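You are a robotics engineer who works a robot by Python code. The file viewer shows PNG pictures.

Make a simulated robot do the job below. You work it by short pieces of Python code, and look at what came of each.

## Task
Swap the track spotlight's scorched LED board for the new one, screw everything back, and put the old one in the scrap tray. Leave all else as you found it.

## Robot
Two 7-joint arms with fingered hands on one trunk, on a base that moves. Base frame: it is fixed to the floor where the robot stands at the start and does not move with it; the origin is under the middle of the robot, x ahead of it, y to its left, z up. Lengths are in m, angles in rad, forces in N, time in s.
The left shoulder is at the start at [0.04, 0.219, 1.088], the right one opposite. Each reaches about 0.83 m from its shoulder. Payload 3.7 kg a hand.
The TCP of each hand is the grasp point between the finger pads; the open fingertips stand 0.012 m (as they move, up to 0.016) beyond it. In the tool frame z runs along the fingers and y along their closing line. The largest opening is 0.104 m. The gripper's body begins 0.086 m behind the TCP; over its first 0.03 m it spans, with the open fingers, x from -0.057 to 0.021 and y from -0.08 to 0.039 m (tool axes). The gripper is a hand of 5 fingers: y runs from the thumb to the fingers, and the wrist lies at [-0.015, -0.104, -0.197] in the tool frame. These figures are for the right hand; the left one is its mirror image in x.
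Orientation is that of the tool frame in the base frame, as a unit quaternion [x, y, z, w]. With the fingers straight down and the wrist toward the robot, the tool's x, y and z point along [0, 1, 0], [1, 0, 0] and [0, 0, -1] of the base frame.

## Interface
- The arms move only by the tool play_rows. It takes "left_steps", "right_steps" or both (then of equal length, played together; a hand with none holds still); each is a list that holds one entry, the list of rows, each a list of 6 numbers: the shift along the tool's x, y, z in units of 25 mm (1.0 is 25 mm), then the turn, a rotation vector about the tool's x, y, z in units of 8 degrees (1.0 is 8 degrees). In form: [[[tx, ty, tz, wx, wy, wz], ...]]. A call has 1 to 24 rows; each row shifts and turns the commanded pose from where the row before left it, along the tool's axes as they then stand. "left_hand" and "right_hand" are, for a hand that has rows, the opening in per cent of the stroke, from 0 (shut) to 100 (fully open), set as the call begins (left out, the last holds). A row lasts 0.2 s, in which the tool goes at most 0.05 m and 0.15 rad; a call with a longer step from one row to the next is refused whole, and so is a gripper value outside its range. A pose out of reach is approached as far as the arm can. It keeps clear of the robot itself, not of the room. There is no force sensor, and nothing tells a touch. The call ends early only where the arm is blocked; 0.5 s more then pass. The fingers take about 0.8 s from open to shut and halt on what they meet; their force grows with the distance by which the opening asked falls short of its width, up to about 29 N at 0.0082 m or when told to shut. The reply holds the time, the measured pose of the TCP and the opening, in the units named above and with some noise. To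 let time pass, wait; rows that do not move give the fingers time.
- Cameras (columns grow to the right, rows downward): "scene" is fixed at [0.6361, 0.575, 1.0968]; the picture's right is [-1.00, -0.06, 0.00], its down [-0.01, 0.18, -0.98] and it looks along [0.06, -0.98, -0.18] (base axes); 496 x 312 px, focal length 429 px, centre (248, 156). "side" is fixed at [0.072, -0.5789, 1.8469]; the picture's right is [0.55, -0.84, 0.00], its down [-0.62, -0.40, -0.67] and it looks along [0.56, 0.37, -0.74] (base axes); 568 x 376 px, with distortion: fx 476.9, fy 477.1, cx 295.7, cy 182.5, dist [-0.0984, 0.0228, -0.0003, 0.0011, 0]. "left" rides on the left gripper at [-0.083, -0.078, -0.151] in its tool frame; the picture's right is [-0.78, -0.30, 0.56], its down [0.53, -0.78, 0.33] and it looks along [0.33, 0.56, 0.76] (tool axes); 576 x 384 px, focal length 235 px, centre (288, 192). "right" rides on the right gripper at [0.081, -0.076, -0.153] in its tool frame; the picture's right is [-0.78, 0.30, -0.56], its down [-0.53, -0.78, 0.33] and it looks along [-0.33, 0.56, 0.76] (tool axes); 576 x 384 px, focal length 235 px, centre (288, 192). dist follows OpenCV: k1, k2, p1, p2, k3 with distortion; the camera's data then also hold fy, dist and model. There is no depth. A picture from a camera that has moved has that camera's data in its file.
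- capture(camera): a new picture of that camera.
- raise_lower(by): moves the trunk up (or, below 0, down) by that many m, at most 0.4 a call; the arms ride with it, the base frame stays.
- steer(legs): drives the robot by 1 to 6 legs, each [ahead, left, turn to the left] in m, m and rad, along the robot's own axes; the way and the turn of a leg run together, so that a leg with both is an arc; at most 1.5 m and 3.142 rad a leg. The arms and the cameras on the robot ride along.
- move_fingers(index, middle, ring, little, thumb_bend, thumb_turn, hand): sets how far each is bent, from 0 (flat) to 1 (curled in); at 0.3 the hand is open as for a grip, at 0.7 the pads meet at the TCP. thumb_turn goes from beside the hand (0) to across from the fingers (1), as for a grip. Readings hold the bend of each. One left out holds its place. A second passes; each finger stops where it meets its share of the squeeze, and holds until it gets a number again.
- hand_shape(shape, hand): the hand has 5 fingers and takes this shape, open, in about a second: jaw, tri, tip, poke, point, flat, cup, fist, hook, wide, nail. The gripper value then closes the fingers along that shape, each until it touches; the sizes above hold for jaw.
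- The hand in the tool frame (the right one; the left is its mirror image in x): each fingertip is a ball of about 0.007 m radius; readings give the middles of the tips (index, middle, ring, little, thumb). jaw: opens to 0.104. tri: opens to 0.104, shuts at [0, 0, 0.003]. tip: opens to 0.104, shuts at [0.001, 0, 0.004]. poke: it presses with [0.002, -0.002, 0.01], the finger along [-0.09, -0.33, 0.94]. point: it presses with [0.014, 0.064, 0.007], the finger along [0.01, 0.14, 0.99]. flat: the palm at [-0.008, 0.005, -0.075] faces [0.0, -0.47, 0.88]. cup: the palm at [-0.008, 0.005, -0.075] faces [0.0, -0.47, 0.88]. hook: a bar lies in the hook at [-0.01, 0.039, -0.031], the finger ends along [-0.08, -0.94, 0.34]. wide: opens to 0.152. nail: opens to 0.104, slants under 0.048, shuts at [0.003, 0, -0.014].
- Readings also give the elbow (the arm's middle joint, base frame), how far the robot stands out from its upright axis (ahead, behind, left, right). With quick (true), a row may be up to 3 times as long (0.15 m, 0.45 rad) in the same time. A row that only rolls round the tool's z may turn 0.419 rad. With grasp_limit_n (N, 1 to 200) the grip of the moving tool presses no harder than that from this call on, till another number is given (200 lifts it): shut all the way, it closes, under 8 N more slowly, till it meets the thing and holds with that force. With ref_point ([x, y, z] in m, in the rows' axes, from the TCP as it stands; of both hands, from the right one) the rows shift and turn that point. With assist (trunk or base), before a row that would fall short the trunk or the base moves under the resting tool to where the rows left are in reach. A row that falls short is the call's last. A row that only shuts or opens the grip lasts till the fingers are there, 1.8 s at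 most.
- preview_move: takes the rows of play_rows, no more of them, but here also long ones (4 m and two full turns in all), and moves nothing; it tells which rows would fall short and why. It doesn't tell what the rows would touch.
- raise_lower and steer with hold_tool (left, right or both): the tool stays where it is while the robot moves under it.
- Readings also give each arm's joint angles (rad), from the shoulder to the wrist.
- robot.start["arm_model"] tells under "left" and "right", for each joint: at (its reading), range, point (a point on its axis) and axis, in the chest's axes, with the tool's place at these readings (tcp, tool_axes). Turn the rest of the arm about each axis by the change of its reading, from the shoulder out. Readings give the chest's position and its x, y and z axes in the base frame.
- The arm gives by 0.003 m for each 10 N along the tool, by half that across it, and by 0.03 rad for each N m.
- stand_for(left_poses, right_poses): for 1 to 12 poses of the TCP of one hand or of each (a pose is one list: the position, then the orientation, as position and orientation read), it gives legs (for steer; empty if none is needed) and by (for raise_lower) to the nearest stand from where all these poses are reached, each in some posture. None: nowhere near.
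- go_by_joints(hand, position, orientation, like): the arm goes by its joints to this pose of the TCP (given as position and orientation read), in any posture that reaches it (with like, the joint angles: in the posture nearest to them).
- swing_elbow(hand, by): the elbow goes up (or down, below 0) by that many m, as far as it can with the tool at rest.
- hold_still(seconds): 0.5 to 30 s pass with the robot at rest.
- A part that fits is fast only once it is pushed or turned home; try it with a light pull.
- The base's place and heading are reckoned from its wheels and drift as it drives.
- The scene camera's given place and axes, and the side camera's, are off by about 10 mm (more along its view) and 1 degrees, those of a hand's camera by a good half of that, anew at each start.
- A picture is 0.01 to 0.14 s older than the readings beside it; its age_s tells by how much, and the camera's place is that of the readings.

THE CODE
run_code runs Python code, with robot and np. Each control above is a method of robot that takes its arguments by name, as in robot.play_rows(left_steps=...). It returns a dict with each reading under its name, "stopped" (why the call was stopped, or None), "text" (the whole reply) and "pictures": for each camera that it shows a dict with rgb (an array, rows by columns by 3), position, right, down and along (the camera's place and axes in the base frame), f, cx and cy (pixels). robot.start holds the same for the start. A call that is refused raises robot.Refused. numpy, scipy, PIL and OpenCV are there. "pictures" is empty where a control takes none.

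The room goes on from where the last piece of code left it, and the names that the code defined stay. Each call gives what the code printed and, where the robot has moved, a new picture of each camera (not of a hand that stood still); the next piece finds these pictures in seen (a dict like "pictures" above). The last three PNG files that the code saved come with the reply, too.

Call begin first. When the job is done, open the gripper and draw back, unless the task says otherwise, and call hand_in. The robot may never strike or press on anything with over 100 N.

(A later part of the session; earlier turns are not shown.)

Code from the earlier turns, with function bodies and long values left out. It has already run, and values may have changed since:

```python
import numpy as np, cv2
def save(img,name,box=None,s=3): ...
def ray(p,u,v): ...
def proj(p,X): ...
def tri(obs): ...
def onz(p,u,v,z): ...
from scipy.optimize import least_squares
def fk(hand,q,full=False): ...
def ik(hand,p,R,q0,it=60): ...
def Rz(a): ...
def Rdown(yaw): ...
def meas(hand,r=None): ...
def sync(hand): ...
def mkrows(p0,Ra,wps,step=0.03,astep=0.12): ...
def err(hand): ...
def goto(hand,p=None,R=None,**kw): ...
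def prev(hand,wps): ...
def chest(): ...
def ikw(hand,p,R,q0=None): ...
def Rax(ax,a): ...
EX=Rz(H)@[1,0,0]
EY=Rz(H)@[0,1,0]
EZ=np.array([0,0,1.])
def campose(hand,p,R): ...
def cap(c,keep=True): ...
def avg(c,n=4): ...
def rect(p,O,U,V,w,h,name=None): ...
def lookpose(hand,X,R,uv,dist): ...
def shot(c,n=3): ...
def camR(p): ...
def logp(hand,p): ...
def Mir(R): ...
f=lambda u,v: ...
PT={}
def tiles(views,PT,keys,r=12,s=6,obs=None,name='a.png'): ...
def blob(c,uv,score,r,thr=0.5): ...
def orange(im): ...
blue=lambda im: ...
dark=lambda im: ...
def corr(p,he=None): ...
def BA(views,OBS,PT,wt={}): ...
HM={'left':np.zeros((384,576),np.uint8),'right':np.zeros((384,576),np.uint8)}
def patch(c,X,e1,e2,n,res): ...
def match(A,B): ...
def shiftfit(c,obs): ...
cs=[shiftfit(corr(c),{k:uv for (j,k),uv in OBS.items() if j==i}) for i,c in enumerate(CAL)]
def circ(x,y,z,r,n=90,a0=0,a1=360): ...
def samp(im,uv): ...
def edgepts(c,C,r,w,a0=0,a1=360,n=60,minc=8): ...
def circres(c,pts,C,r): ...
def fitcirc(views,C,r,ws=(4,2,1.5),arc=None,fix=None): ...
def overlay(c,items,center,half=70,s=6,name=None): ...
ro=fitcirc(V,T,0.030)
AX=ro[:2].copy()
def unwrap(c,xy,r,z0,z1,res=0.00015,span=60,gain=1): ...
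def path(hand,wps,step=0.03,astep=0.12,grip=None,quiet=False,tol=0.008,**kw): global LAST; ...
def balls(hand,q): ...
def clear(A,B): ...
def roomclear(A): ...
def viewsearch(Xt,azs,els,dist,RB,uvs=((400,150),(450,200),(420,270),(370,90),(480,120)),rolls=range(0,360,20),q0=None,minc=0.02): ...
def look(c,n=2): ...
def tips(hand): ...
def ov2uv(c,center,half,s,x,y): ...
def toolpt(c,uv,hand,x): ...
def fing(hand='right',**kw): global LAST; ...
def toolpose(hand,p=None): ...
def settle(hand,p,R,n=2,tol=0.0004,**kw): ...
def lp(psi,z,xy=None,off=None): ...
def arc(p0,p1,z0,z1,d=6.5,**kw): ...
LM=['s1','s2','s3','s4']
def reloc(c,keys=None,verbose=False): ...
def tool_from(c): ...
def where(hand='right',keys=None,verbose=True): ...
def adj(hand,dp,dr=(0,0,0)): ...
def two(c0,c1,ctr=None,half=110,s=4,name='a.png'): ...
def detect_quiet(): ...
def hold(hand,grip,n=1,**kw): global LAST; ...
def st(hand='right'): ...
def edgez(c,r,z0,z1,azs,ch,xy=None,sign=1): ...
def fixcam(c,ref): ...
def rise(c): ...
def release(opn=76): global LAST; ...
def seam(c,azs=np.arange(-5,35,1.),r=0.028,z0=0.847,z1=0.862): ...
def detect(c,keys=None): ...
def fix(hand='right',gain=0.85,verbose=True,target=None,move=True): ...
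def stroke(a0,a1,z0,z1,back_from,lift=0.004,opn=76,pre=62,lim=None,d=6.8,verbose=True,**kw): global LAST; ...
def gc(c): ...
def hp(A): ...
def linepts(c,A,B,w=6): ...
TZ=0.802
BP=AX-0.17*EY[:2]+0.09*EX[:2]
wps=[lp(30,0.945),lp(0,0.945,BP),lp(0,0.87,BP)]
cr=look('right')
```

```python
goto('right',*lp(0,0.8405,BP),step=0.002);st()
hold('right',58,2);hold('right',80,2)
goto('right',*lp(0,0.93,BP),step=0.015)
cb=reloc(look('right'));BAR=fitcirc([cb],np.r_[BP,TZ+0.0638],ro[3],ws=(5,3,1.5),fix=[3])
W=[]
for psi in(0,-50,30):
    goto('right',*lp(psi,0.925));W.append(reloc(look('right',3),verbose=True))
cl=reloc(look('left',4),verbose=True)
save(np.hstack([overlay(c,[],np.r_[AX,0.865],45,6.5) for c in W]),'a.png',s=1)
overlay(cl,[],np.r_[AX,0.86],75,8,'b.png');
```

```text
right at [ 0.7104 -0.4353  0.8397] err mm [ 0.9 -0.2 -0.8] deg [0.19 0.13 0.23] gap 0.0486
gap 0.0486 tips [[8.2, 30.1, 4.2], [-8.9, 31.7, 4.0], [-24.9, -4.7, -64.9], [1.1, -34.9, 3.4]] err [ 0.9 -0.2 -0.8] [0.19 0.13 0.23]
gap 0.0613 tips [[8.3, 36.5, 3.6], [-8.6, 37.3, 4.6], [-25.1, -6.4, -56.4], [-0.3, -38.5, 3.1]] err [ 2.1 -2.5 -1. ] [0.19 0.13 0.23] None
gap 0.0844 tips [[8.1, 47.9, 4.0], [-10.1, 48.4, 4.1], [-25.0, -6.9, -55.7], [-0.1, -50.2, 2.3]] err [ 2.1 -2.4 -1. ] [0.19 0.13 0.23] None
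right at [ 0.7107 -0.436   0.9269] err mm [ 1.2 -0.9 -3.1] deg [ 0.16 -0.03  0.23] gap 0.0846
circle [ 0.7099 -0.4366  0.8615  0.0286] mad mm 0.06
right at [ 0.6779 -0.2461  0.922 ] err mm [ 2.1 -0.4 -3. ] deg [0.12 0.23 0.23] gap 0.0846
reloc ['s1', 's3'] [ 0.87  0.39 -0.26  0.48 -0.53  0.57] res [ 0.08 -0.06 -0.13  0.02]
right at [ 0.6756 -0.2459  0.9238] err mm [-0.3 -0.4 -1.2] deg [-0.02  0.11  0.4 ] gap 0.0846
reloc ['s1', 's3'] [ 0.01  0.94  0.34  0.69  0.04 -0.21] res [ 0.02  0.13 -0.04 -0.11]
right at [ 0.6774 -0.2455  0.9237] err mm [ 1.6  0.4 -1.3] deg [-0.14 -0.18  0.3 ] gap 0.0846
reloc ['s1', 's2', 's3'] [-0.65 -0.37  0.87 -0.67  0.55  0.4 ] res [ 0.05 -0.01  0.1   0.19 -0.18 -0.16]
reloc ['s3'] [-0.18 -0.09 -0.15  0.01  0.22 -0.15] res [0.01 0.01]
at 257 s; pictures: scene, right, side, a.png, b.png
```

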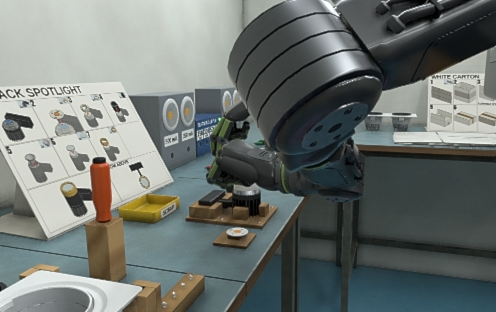

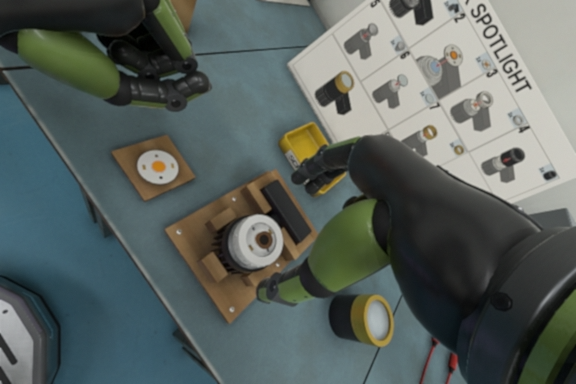

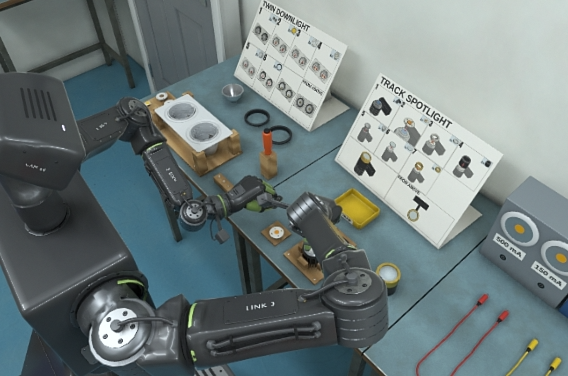

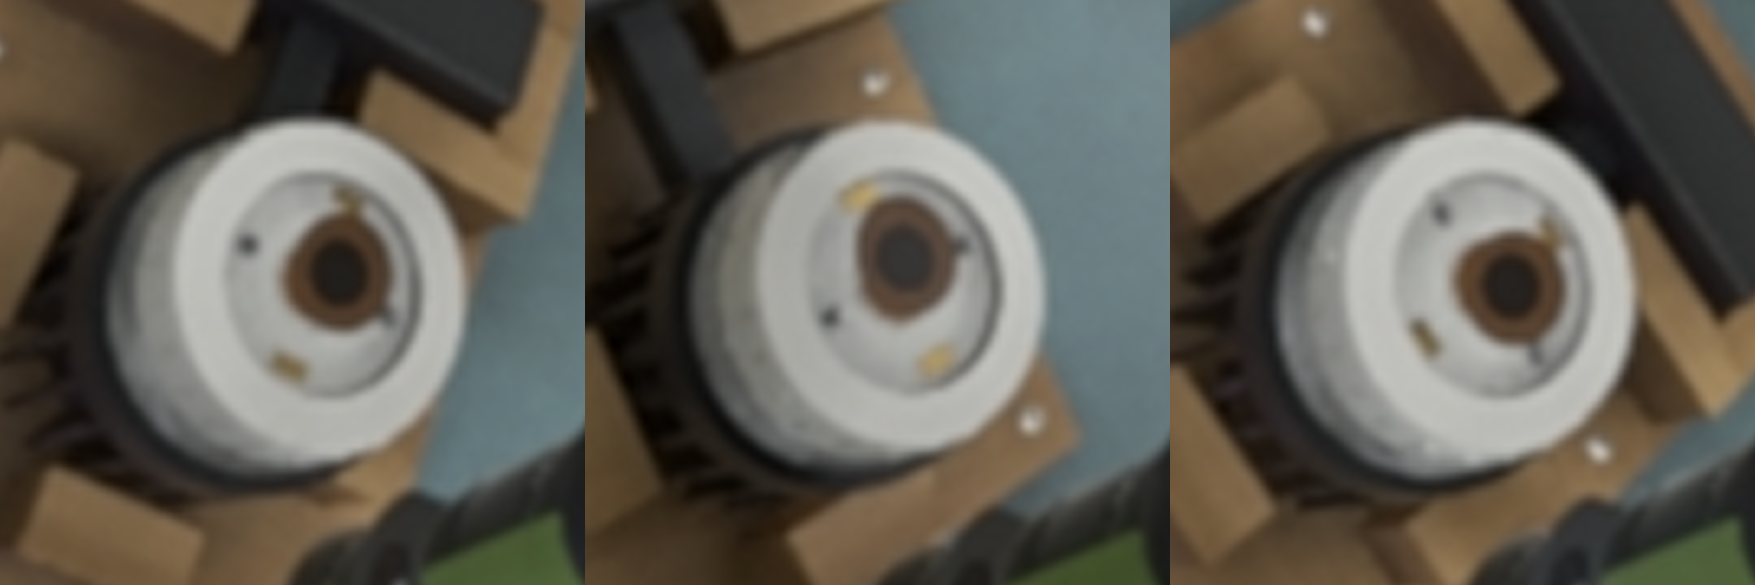

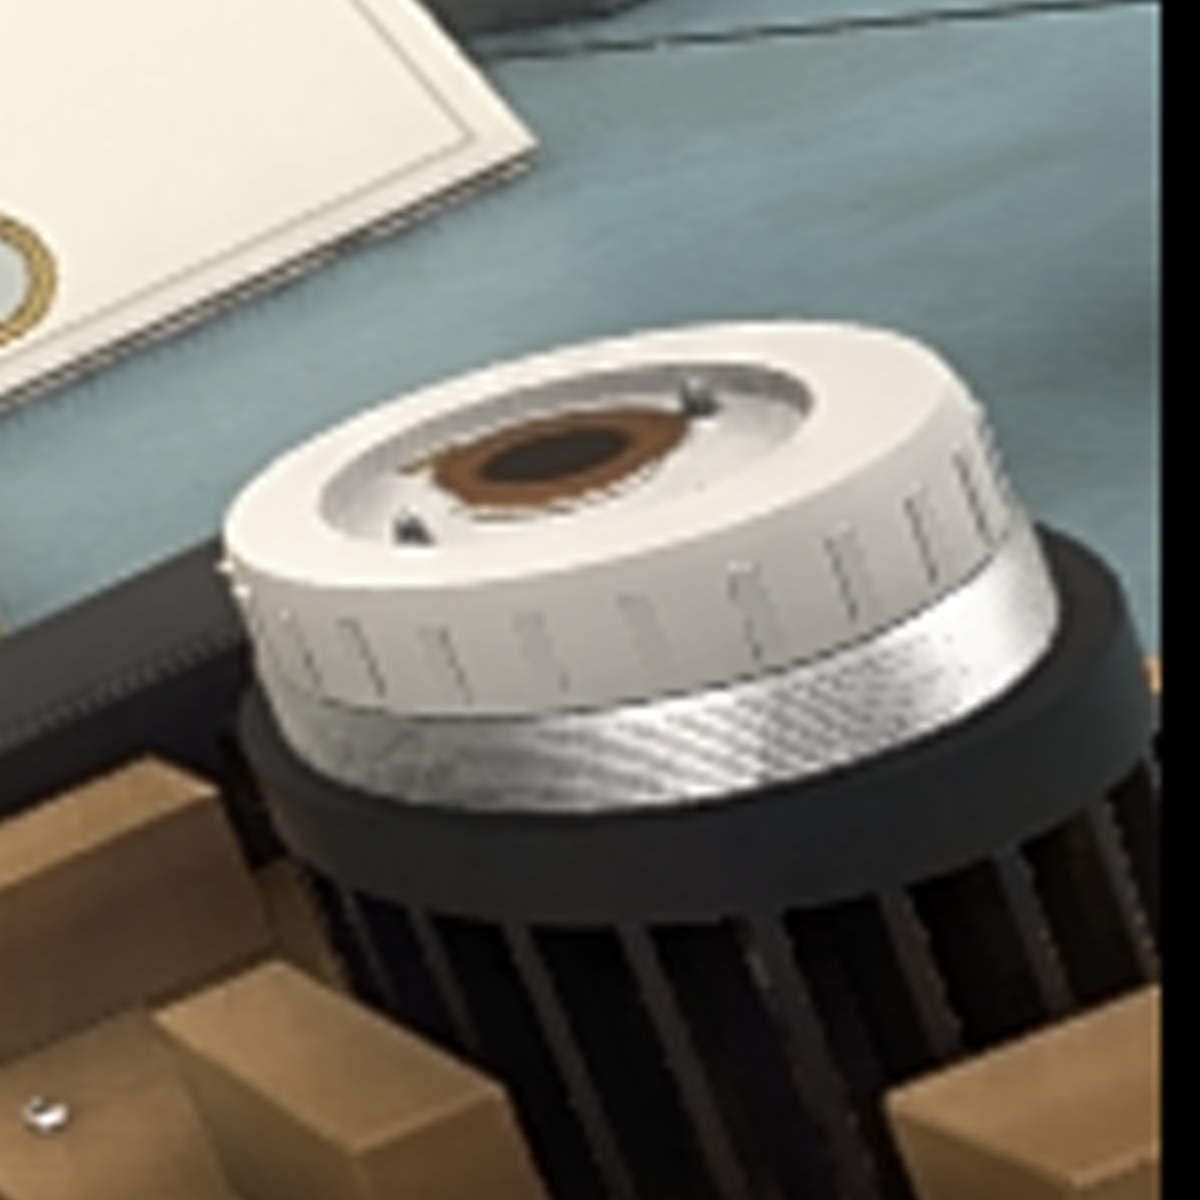

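```python
def detect(c,keys=None):
    o={};im=c['rgb'].astype(float)
    for k in keys or LM:
        u=proj(c,PT[k]);dz=(PT[k]-c['position'])@c['along']
        if not(10<u[0]<566 and 10<u[1]<374) or dz<0.05:continue
        if k=='led':
            with np.errstate(all='ignore'): b=blob(c,u,orange,18)
            if b is not None and np.isfinite(b).all() and np.linalg.norm(b-u)<4:o[k]=b
            continue
        # work in the plate's plane: 0.2 mm a pixel
        n=61;g=(np.arange(n)-30)*0.0002;uu,vv=np.meshgrid(g,g);Xs=PT[k]+np.c_[uu.ravel(),vv.ravel(),0*uu.ravel()]
        t=samp(im.astype(np.float32),proj(c,Xs).reshape(n,n,2));w=t[...,2]-0.45*t[...,0];rr=np.hypot(uu,vv)
        wb=cv2.GaussianBlur(w,(0,0),5)*(rr<0.0035);j=np.unravel_index(wb.argmax(),w.shape);x,y=uu[j],vv[j]
        for it in range(4):
            r2=np.hypot(uu-x,vv-y);ring=(r2>0.004)&(r2<0.0052);bg=np.median(w[ring]);ww=np.clip((w-bg-6)/25,0,1)*(r2<0.0038)
            if ww.sum()<30:break
            x,y=(ww*uu).sum()/ww.sum(),(ww*vv).sum()/ww.sum()
        if ww.sum()<80 or np.mean(t[ring][:,0]>1.3*t[ring][:,2])<0.85 or np.hypot(x,y)>0.0035:continue
        o[k]=proj(c,PT[k]+[x,y,0])
    return o
W=[reloc(c,verbose=True) for c in W];cl=reloc(cl,verbose=True)
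ho=fitcirc(W+[cl],np.r_[AX,0.869],0.0228,ws=(3,2,1.5));hi=fitcirc(W+[cl],np.r_[AX,0.869],0.0155,ws=(3,2,1.5))
def uvs(c,half,s,x,y,ctr): return ov2uv(c,ctr,half,s,x,y)
c5=np.r_[AX,0.865];c6=np.r_[AX,0.86]
print('pinA',tri([(W[0],*uvs(W[0],45,6.5,247,245,c5)),(W[1],*uvs(W[1],45,6.5,830-585,317,c5)),(W[2],*uvs(W[2],45,6.5,1441-1170,213,c5)),(cl,*uvs(cl,75,8,411,534,c6))]))
print('pinB',tri([(W[0],*uvs(W[0],45,6.5,387,316,c5)),(W[1],*uvs(W[1],45,6.5,959-585,245,c5)),(W[2],*uvs(W[2],45,6.5,1535-1170,352,c5)),(cl,*uvs(cl,75,8,700,404,c6))]))
save(np.hstack([unwrap(cl,ho[:2],r_,0.84,0.88,res=0.00007,span=45) for r_ in(0.0235,0.028)]),'a.png',s=1)
overlay(cl,[circ(*ho),circ(*hi)],c6,75,8,'b.png');
```

```text
reloc ['s1', 's3'] [-0.15 -0.07 -0.22 -0.01  0.32  0.35] res [ 0.09  0.01 -0.12  0.01]
reloc ['s1', 's2', 's3', 's4'] [-0.06  0.16  0.41 -0.18 -0.05  1.09] res [-0.01  0.15 -0.13 -0.18  0.04  0.14  0.11 -0.23]
reloc ['s1', 's2', 's3', 's4'] [-0.36  0.02  0.28 -0.19  0.23  1.3 ] res [ 0.03  0.15  0.02  0.11 -0.08 -0.14  0.02 -0.17]
reloc ['s1', 's3'] [-0.53  0.08  0.06 -0.05 -0.02  0.06] res [ 0.04  0.03 -0.06 -0.04]
circle [ 0.6759 -0.245   0.8695  0.0207] mad mm 0.32
circle [ 0.6763 -0.2459  0.8702  0.0144] mad mm 0.46
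pinA (array([ 0.6796, -0.2339,  0.8728]), [array([-0.1,  0. ]), array([0.4, 0. ]), array([ 0.2, -0. ]), array([-0.4,  0.5])])
pinB (array([ 0.6735, -0.2584,  0.8722]), [array([-0., -0.]), array([0.6, 0. ]), array([0.2, 0.1]), array([-0.8,  0.7])])
at 257 s; pictures: a.png, b.png
```

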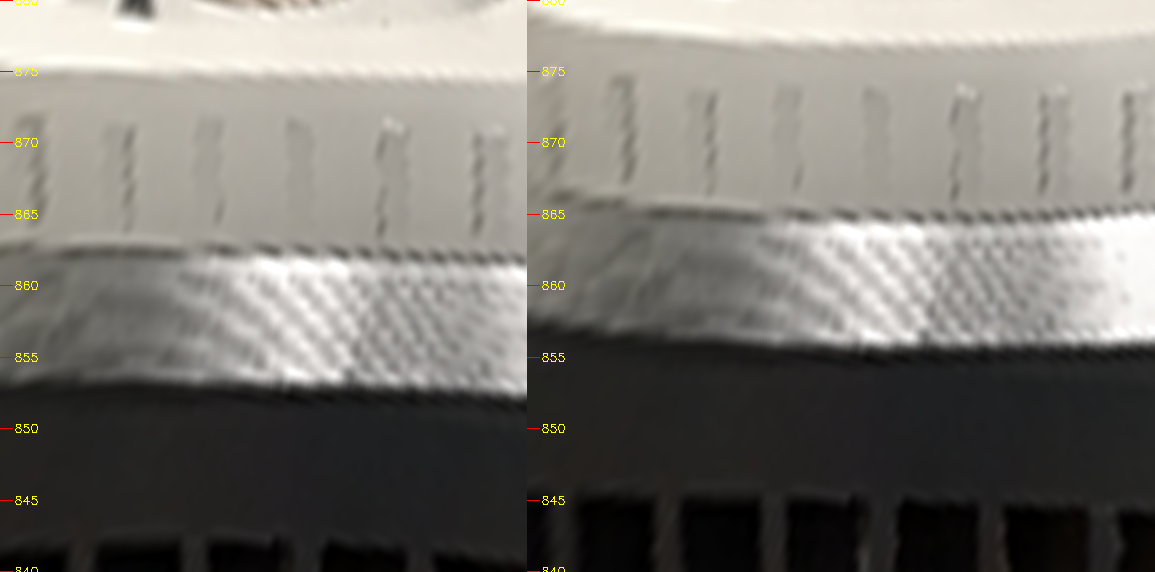

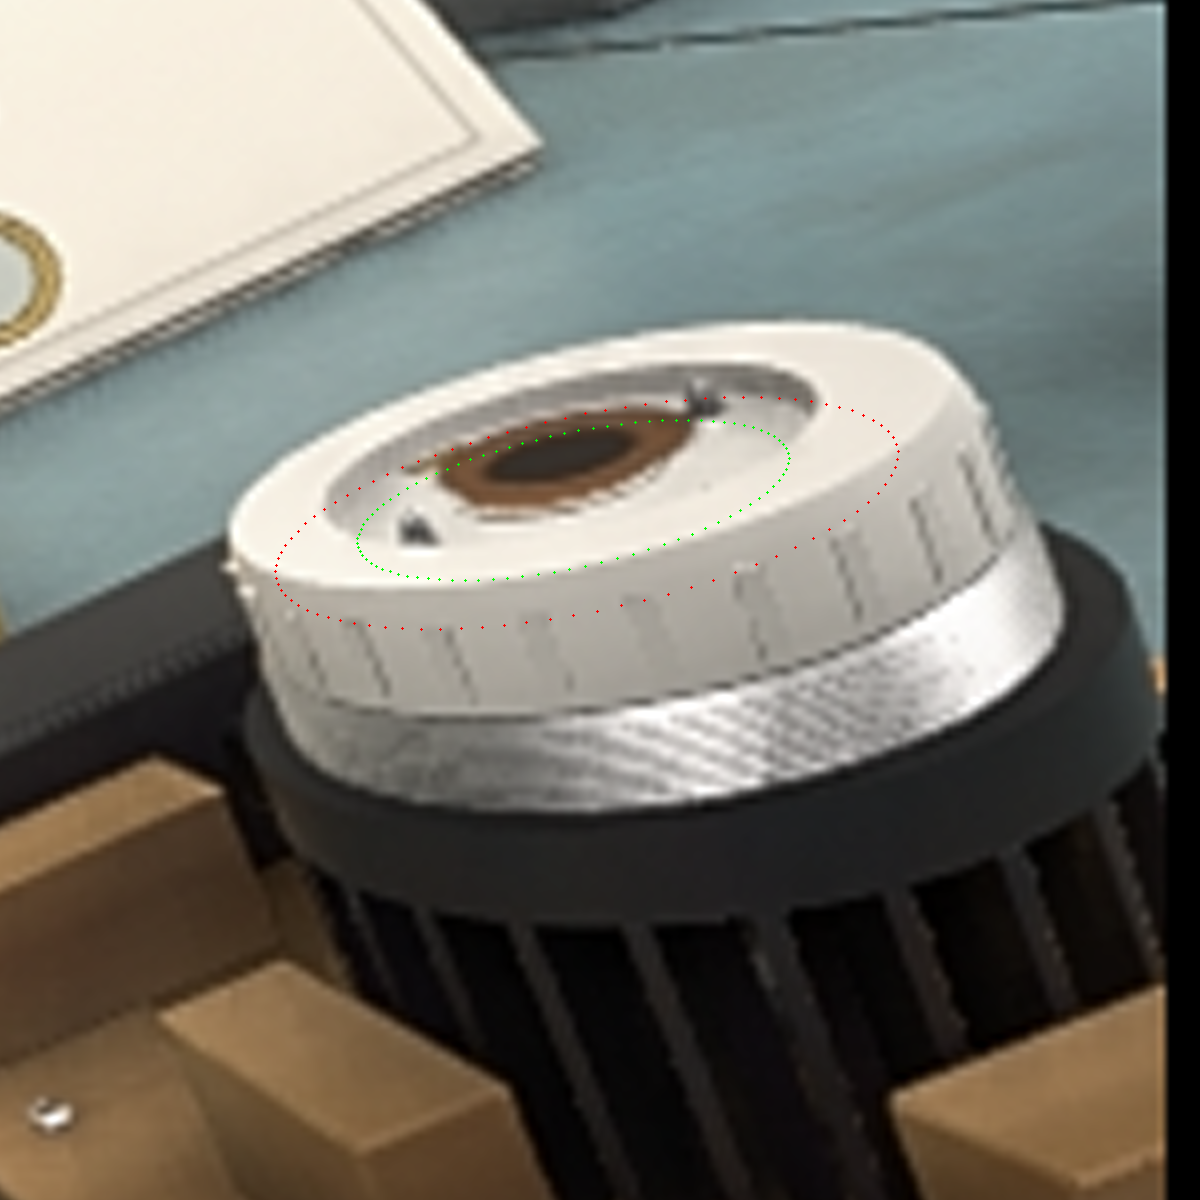

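```python
ho=fitcirc(W+[cl],np.r_[0.6765,-0.2461,0.875],0.0237,ws=(2,1.5,1.5));hi=fitcirc(W+[cl],np.r_[ho[:3]],0.0160,ws=(2,1.5,1.5))
overlay(cl,[circ(*ho),circ(*hi)],c6,75,8,'b.png')
AX=ho[:2].copy();REFH=cl
fix(target=lp(30,0.925));print()
path('right',arc(30,-60,0.925,0.895),grip=68)
fix();goto('right',*lp(-60,0.873),step=0.008);fix();print()
c1=reloc(look('left'));overlay(c1,[tips('right')],c6,100,6,'a.png');
```

```text
circle [ 0.6762 -0.2466  0.8744  0.024 ] mad mm 0.15
circle [ 0.6761 -0.2466  0.8744  0.0165] mad mm 0.11
fix [ 1.4 -0.7 -1.4] [-0.12 -0.15  0.27] 4 | 
right at [ 0.674  -0.2458  0.8965] err mm [-2.1  0.5  1.5] deg [0.11 0.01 0.2 ] gap 0.0716
fix [-2.1  1.3  1.3] [0.11 0.07 0.2 ] 3 | right at [ 0.6762 -0.2466  0.8739] err mm [ 0.1 -0.3  0.9] deg [0.1  0.13 0.2 ] gap 0.0716
fix [-0.7  0.4  0.5] [0.12 0.1  0.17] 3 |
at 263 s; pictures: scene, right, side, b.png, a.png
```

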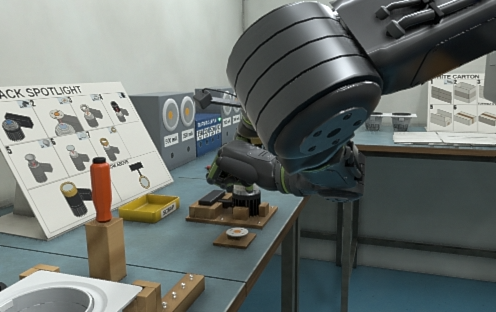

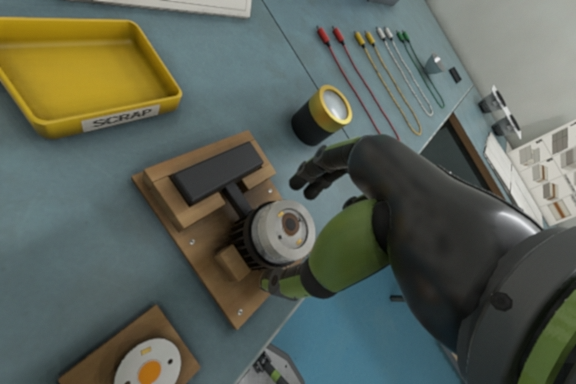

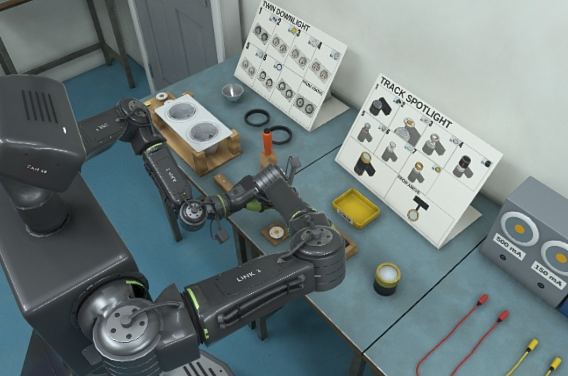

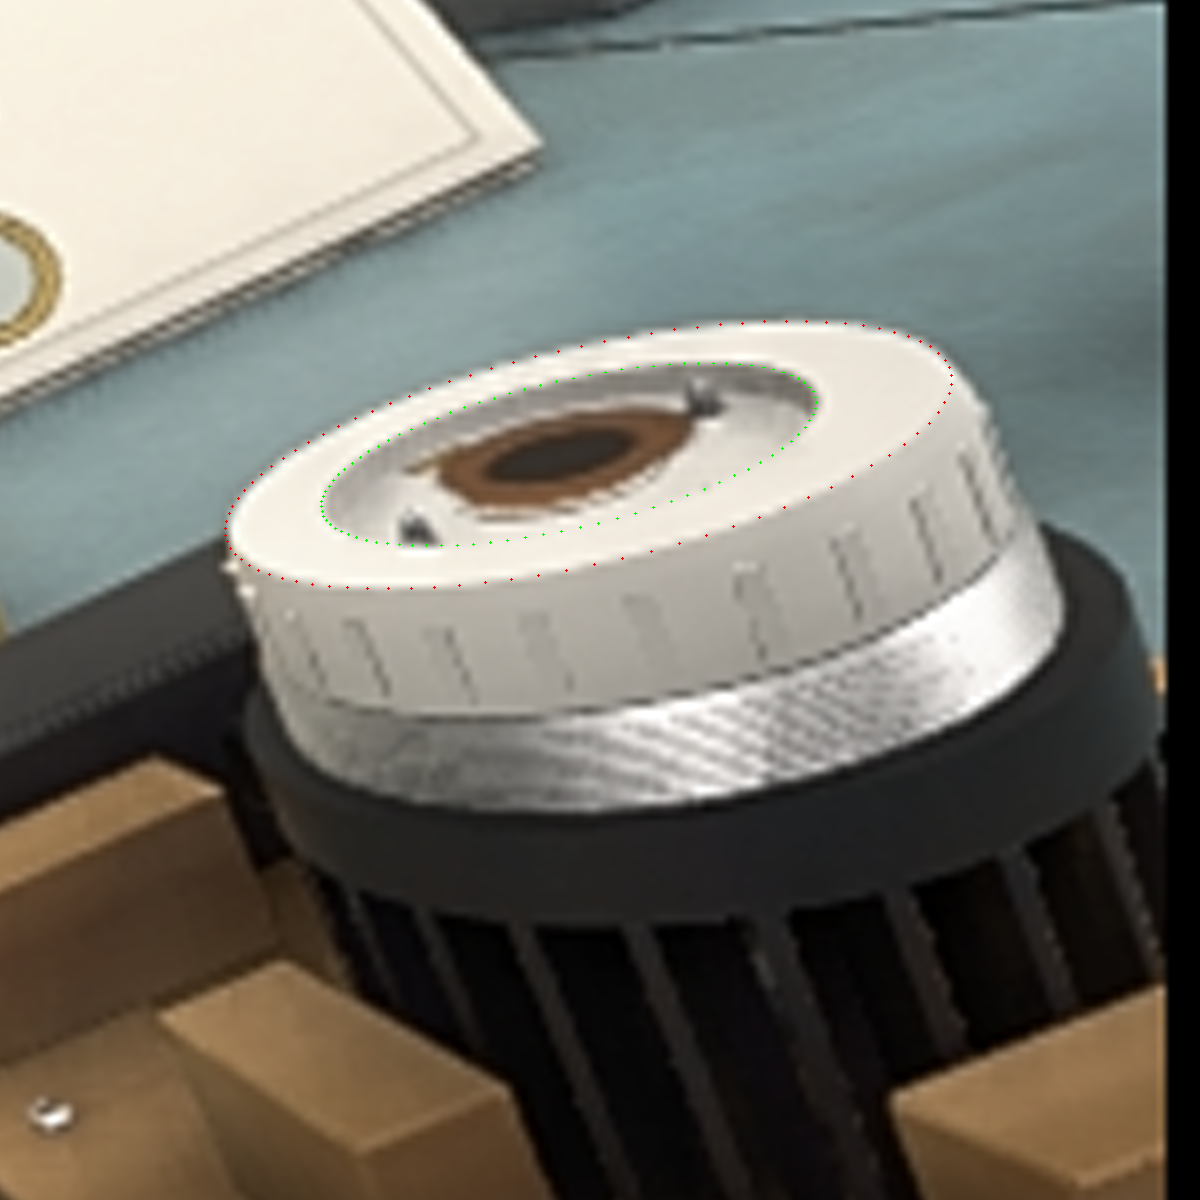

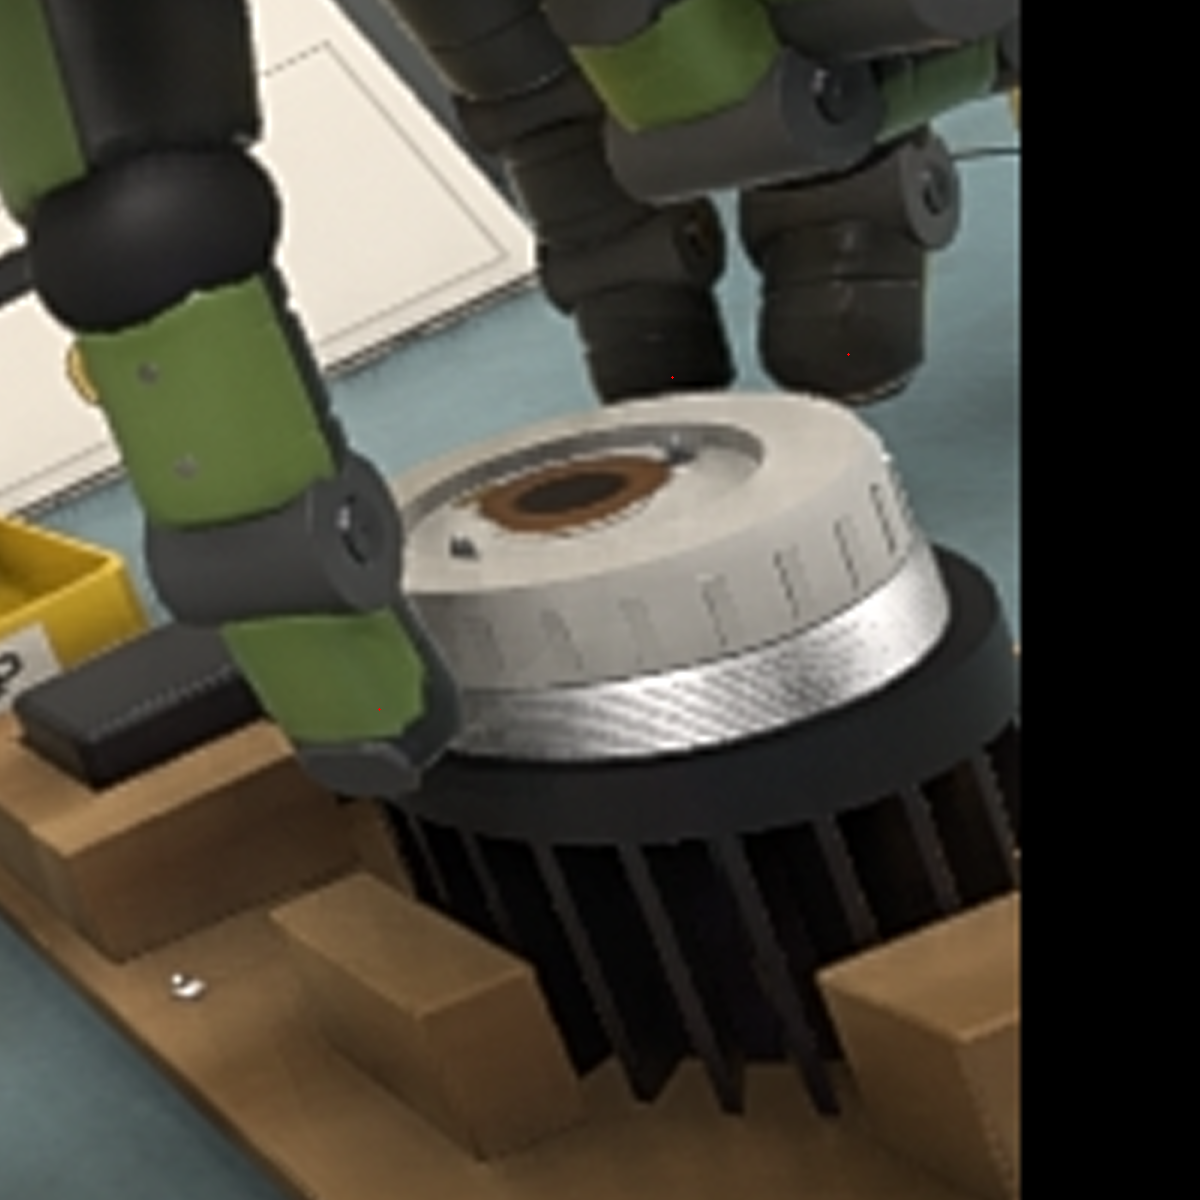

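```python
goto('right',*lp(-60,0.8735),grip=54,quiet=True);hold('right',0,3,grasp_limit_n=25)
c0=look('left')
for a in(-60,-48,-36):
    path('right',arc(a,a+12,0.8735,0.8735,d=4),quiet=True);st()
path('right',arc(-24,30,0.8735,0.8737,d=6),quiet=True);st()
c1=look('left');release(66);c2=look('left');two(c1,c2,c6,85,5);HT=90
```

```text
gap 0.0374 tips [[9.5, 26.0, 4.1], [-8.1, 26.6, 4.4], [-24.4, -6.6, -64.3], [-1.5, -29.2, 2.6]] err [ 0.4 -1.1 -0.2] [ 0.09  0.24 -0.27] None
gap 0.0374 tips [[9.0, 26.6, 4.0], [-8.8, 25.6, 3.0], [-25.5, -5.5, -65.0], [4.7, -29.5, 3.3]] err [ 0.5 -1.1  0. ] [ 0.06  0.25 -0.66]
gap 0.036 tips [[9.0, 26.6, 4.0], [-8.7, 26.1, 4.9], [-24.9, -4.2, -66.0], [0.4, -28.8, 2.7]] err [ 2.2 -0.7  0.5] [ 0.18  0.18 -0.2 ]
gap 0.0359 tips [[10.1, 25.6, 3.7], [-7.6, 28.3, 4.2], [-24.9, -4.2, -66.0], [-2.8, -28.3, 2.5]] err [ 1.5 -0.1  1.6] [-0.    0.   -0.04]
gap 0.0364 tips [[10.1, 25.6, 3.7], [-8.4, 27.0, 4.4], [-24.9, -4.2, -66.0], [-0.5, -27.8, 3.2]] err [1.5 0.9 0.3] [-0.    0.   -0.27]
at 274 s; pictures: scene, right, side, a.png
```

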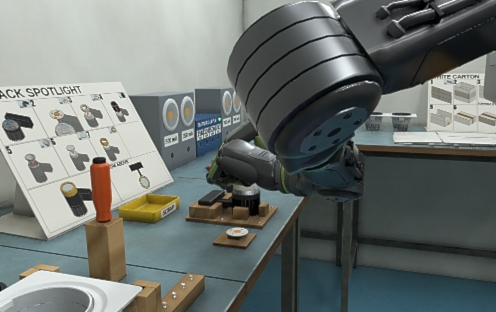

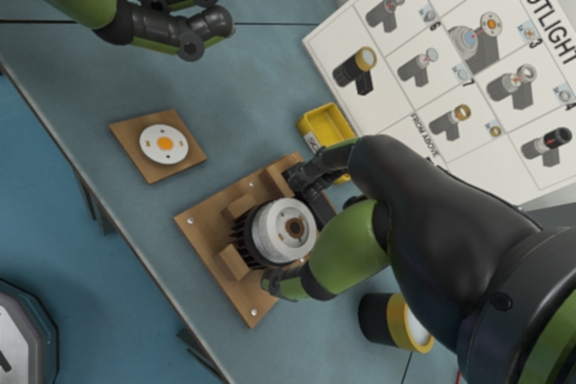

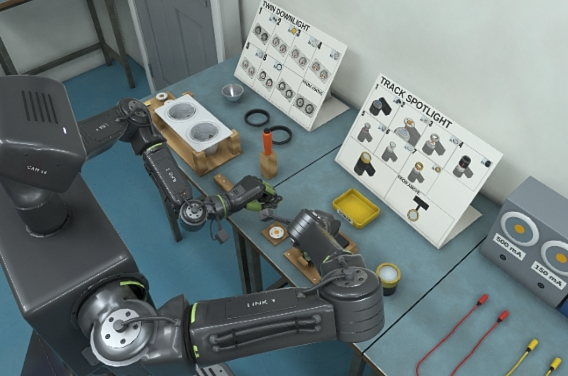

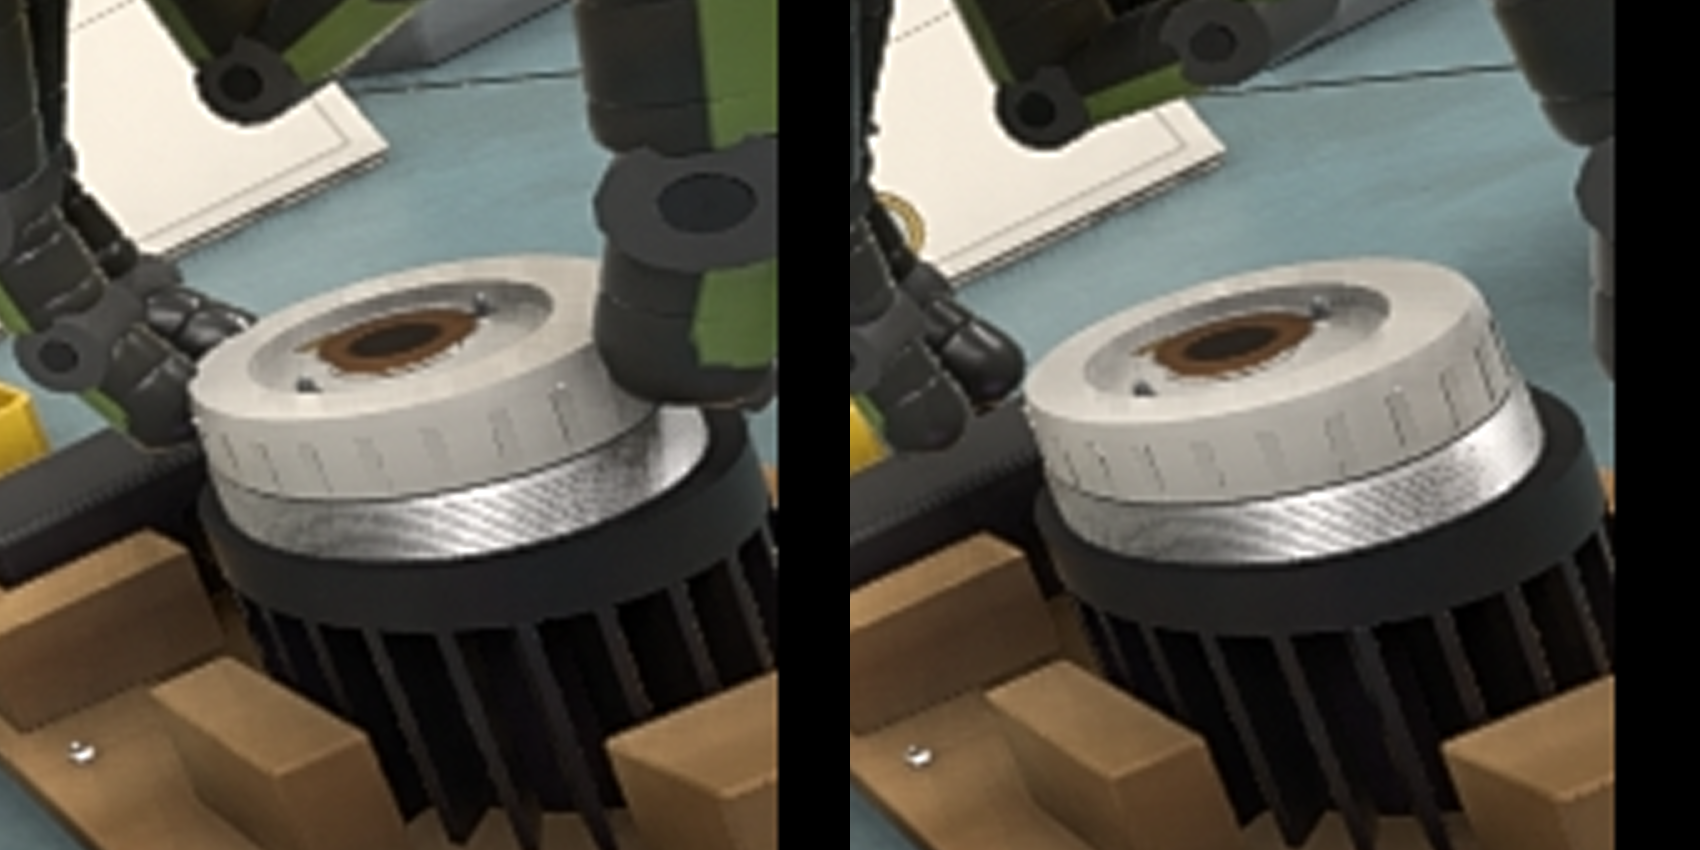

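```python
def hr(c):
    q=dict(REFH);q['rgb']=c['rgb']
    t=edgez(q,.024,.870,.890,np.arange(165,195,1.5),lambda v:v[:,0]-v[:,2],sign=-1);k=edgez(q,.0243,.849,.858,np.arange(0,30,1.5),lambda v:v.mean(1));return float(round(t,2)),float(round(k,2)),float(round(t-k,2))
print(hr(REFH),hr(c1),hr(c2));H0=hr(REFH)[2]
free=False
for i in range(5):
    z=0.8737+i*.00025
    stroke(-60,30,z,z+.00025,30,lift=0.001,opn=66,pre=54,lim=10,verbose=False);HT+=90
    a=hr(look('left'));print(HT,a,round(a[2]-H0,2),end=' ');st()
    if a[2]-H0>3.5:break
    release(66)
c1=look('left');two(REFH,c1,c6,85,5)
```

```text
(874.59, 852.94, 21.64) (875.01, 853.46, 21.54) (874.99, 853.49, 21.5)
180 (874.87, 852.77, 22.1) 0.46 gap 0.0401 tips [[8.3, 26.4, 3.6], [-9.2, 25.5, 4.1], [-24.8, -4.2, -65.0], [1.3, -31.2, 2.7]] err [ 1.2 -0.5  0. ] [-0.16 -0.02  0.14]
270 (875.83, 853.9, 21.94) 0.3 gap 0.0403 tips [[9.2, 25.3, 4.3], [-8.7, 25.1, 3.9], [-26.3, -4.9, -66.2], [1.5, -30.9, 3.2]] err [ 1.  -0.2  1.4] [ 0.28 -0.38  0.14]
360 (875.58, 853.06, 22.52) 0.88 gap 0.041 tips [[8.9, 25.7, 4.1], [-8.8, 27.0, 3.5], [-24.6, -4.2, -66.2], [1.4, -31.4, 3.4]] err [0.8 0.6 1. ] [-0.  -0.   0.3]
450 (876.19, 853.68, 22.52) 0.88 gap 0.0405 tips [[9.4, 25.0, 4.0], [-8.3, 25.7, 3.4], [-24.8, -4.6, -65.0], [1.3, -31.4, 3.1]] err [0.2 0.7 0.4] [ 0.03 -0.32 -0.02]
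540 (876.29, 854.17, 22.12) 0.48 gap 0.0403 tips [[9.2, 25.0, 4.2], [-7.6, 27.0, 3.4], [-25.1, -5.1, -65.7], [0.9, -31.1, 2.9]] err [2.1 0.  1.1] [-0.13 -0.34  0.14]
at 333 s; pictures: scene, side, a.png
```

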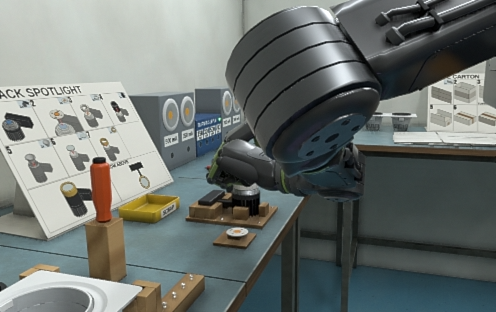

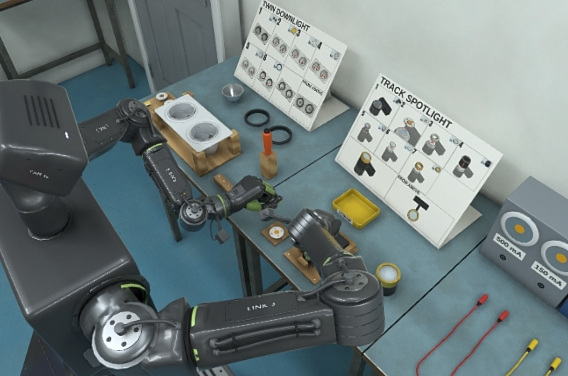

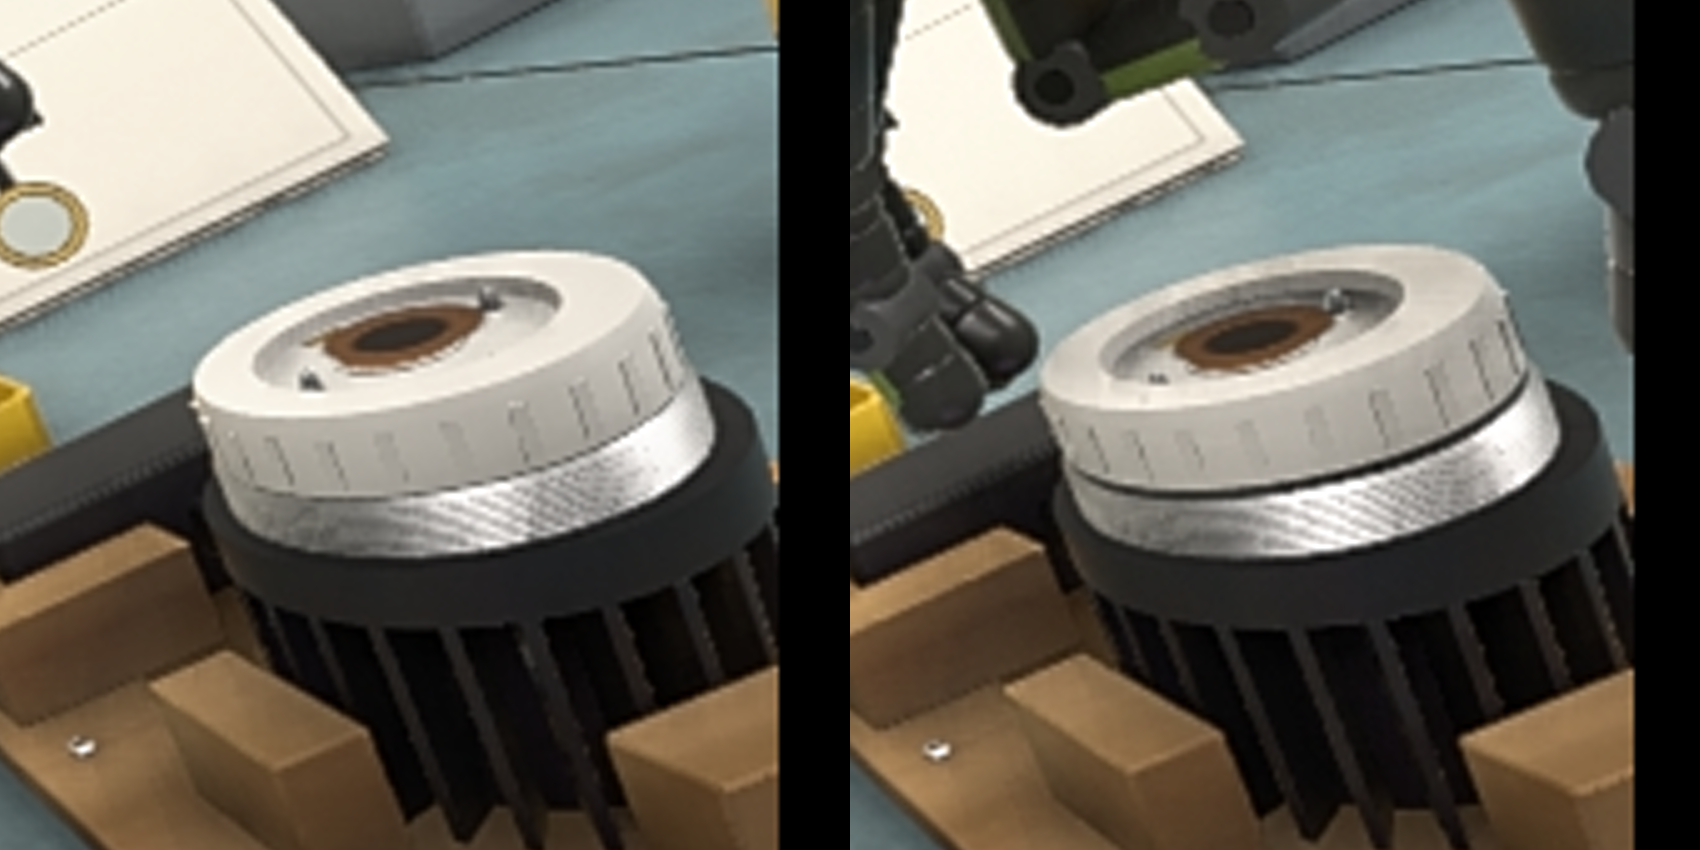

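```python
for i in range(4):
    z=0.8745+i*.00025
    stroke(-60,30,z,z+.00025,30,lift=0.001,opn=66,pre=54,lim=10,verbose=False);HT+=90
    a=hr(look('left'));goto('right',*lp(30,z+.00275),quiet=True);c1=look('left');b=hr(c1);print(HT,a,round(a[2]-H0,2),'pulled',b,round(b[2]-H0,2),end=' ');st()
    if b[2]-a[2]>1.2: free=True;print('free');break
    goto('right',*lp(30,z+.00025),quiet=True);release(66)
two(REFH,c1,c6,85,5)
```

```text
630 (876.3, 853.24, 23.06) 1.42 pulled (878.28, 856.1, 22.18) 0.54 gap 0.0405 tips [[9.0, 27.1, 4.2], [-9.0, 28.9, 3.3], [-25.0, -4.3, -65.7], [0.8, -29.5, 3.0]] err [-0.   0.2 -0.7] [-0.07 -0.09  0.14]
720 (876.3, 852.72, 23.58) 1.94 pulled (876.76, 853.18, 23.58) 1.94 gap 0.0405 tips [[9.0, 26.9, 4.7], [-9.0, 26.6, 3.9], [-24.5, -3.9, -66.4], [-0.3, -31.0, 3.5]] err [-0.5 -1.1 -2.3] [0.   0.   0.23]
810 (877.87, 854.91, 22.96) 1.32 pulled (878.29, 855.4, 22.89) 1.25 gap 0.0408 tips [[9.4, 26.4, 3.6], [-8.0, 28.5, 3.9], [-25.2, -3.8, -66.1], [0.5, -29.1, 2.8]] err [ 0.2 -0.5 -1.6] [-0.07 -0.09  0.3 ]
900 (877.68, 853.72, 23.96) 2.32 pulled (877.1, 853.23, 23.87) 2.23 gap 0.0404 tips [[9.7, 28.0, 4.4], [-9.2, 27.0, 4.0], [-25.3, -3.5, -65.9], [0.8, -30.8, 3.2]] err [-0.   0.  -2.4] [-0.09  0.07 -0.02]
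at 382 s; pictures: scene, side, a.png
```

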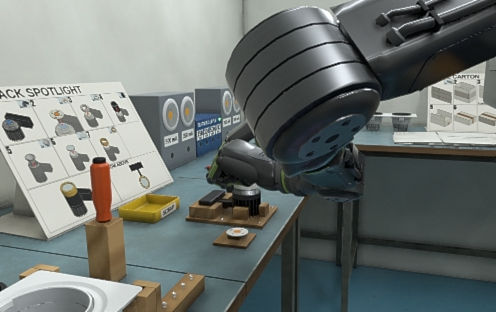

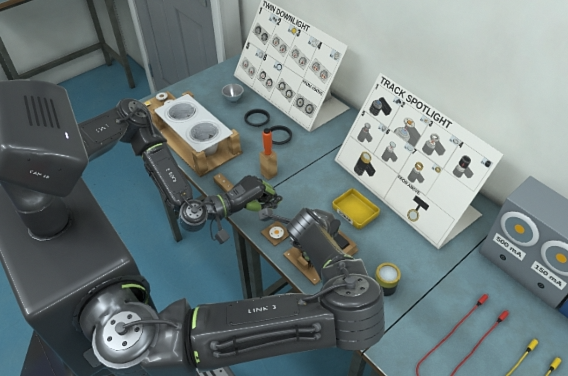

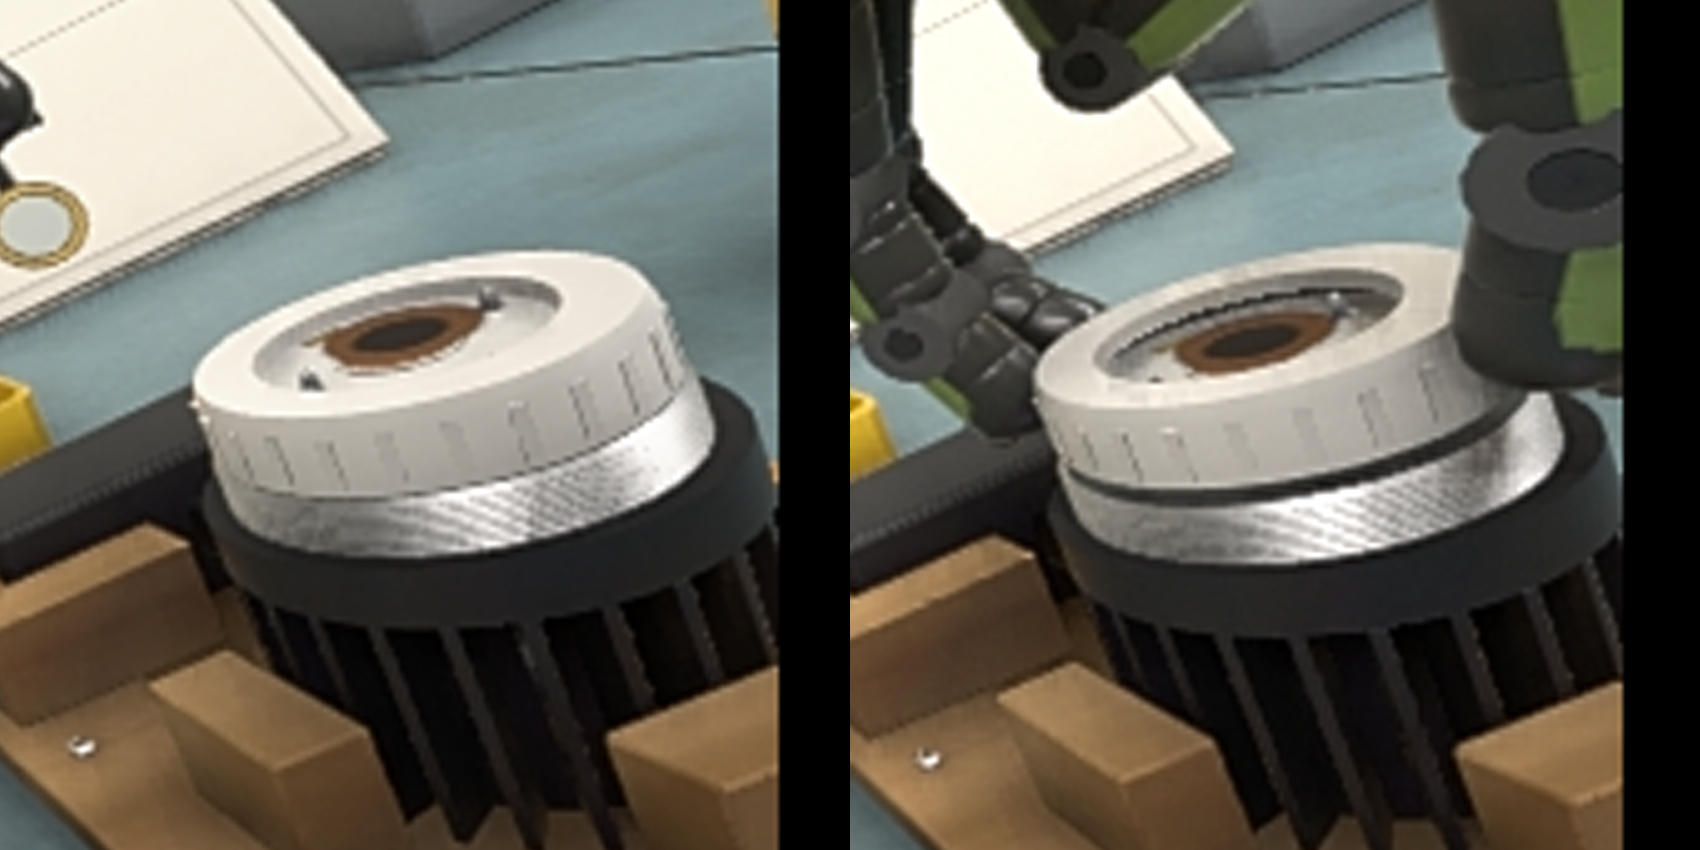

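```python
for i in range(4):
    z=0.8752+i*.0002
    stroke(-60,30,z,z+.00025,30,lift=0.001,opn=66,pre=54,lim=10,verbose=False);HT+=90
    a=hr(look('left'));goto('right',*lp(30,z+.00275),quiet=True);c1=look('left');b=hr(c1);print(HT,a,round(a[2]-H0,2),'pulled',b,round(b[2]-H0,2),end=' ');st()
    if b[2]-a[2]>1.0 or b[2]-H0>4: free=True;print('free');break
    goto('right',*lp(30,z+.00025),quiet=True);release(66)
two(REFH,c1,c6,85,5)
```

```text
990 (877.45, 853.41, 24.05) 2.41 pulled (878.15, 854.18, 23.96) 2.32 gap 0.04 tips [[8.9, 24.3, 3.7], [-7.7, 26.0, 4.2], [-24.2, -4.2, -66.4], [0.1, -31.9, 2.6]] err [ 0.5  1.2 -1.1] [ 0.25 -0.05  0.46]
1080 (877.32, 852.99, 24.32) 2.68 pulled (878.28, 854.25, 24.03) 2.39 gap 0.0407 tips [[9.1, 25.5, 4.6], [-9.5, 26.5, 2.9], [-25.3, -4.1, -66.4], [0.7, -30.4, 2.9]] err [ 0.8 -0.2 -0.8] [-0.09  0.07  0.46]
1170 (878.7, 854.36, 24.34) 2.7 pulled (880.57, 853.48, 27.09) 5.45 gap 0.0414 tips [[9.6, 27.9, 3.6], [-8.6, 27.0, 4.4], [-25.4, -4.2, -66.0], [0.8, -30.6, 3.0]] err [ 0.1 -2.4 -0.9] [-0.23 -0.11 -0.02]
free
at 417 s; pictures: scene, right, side, a.png
```

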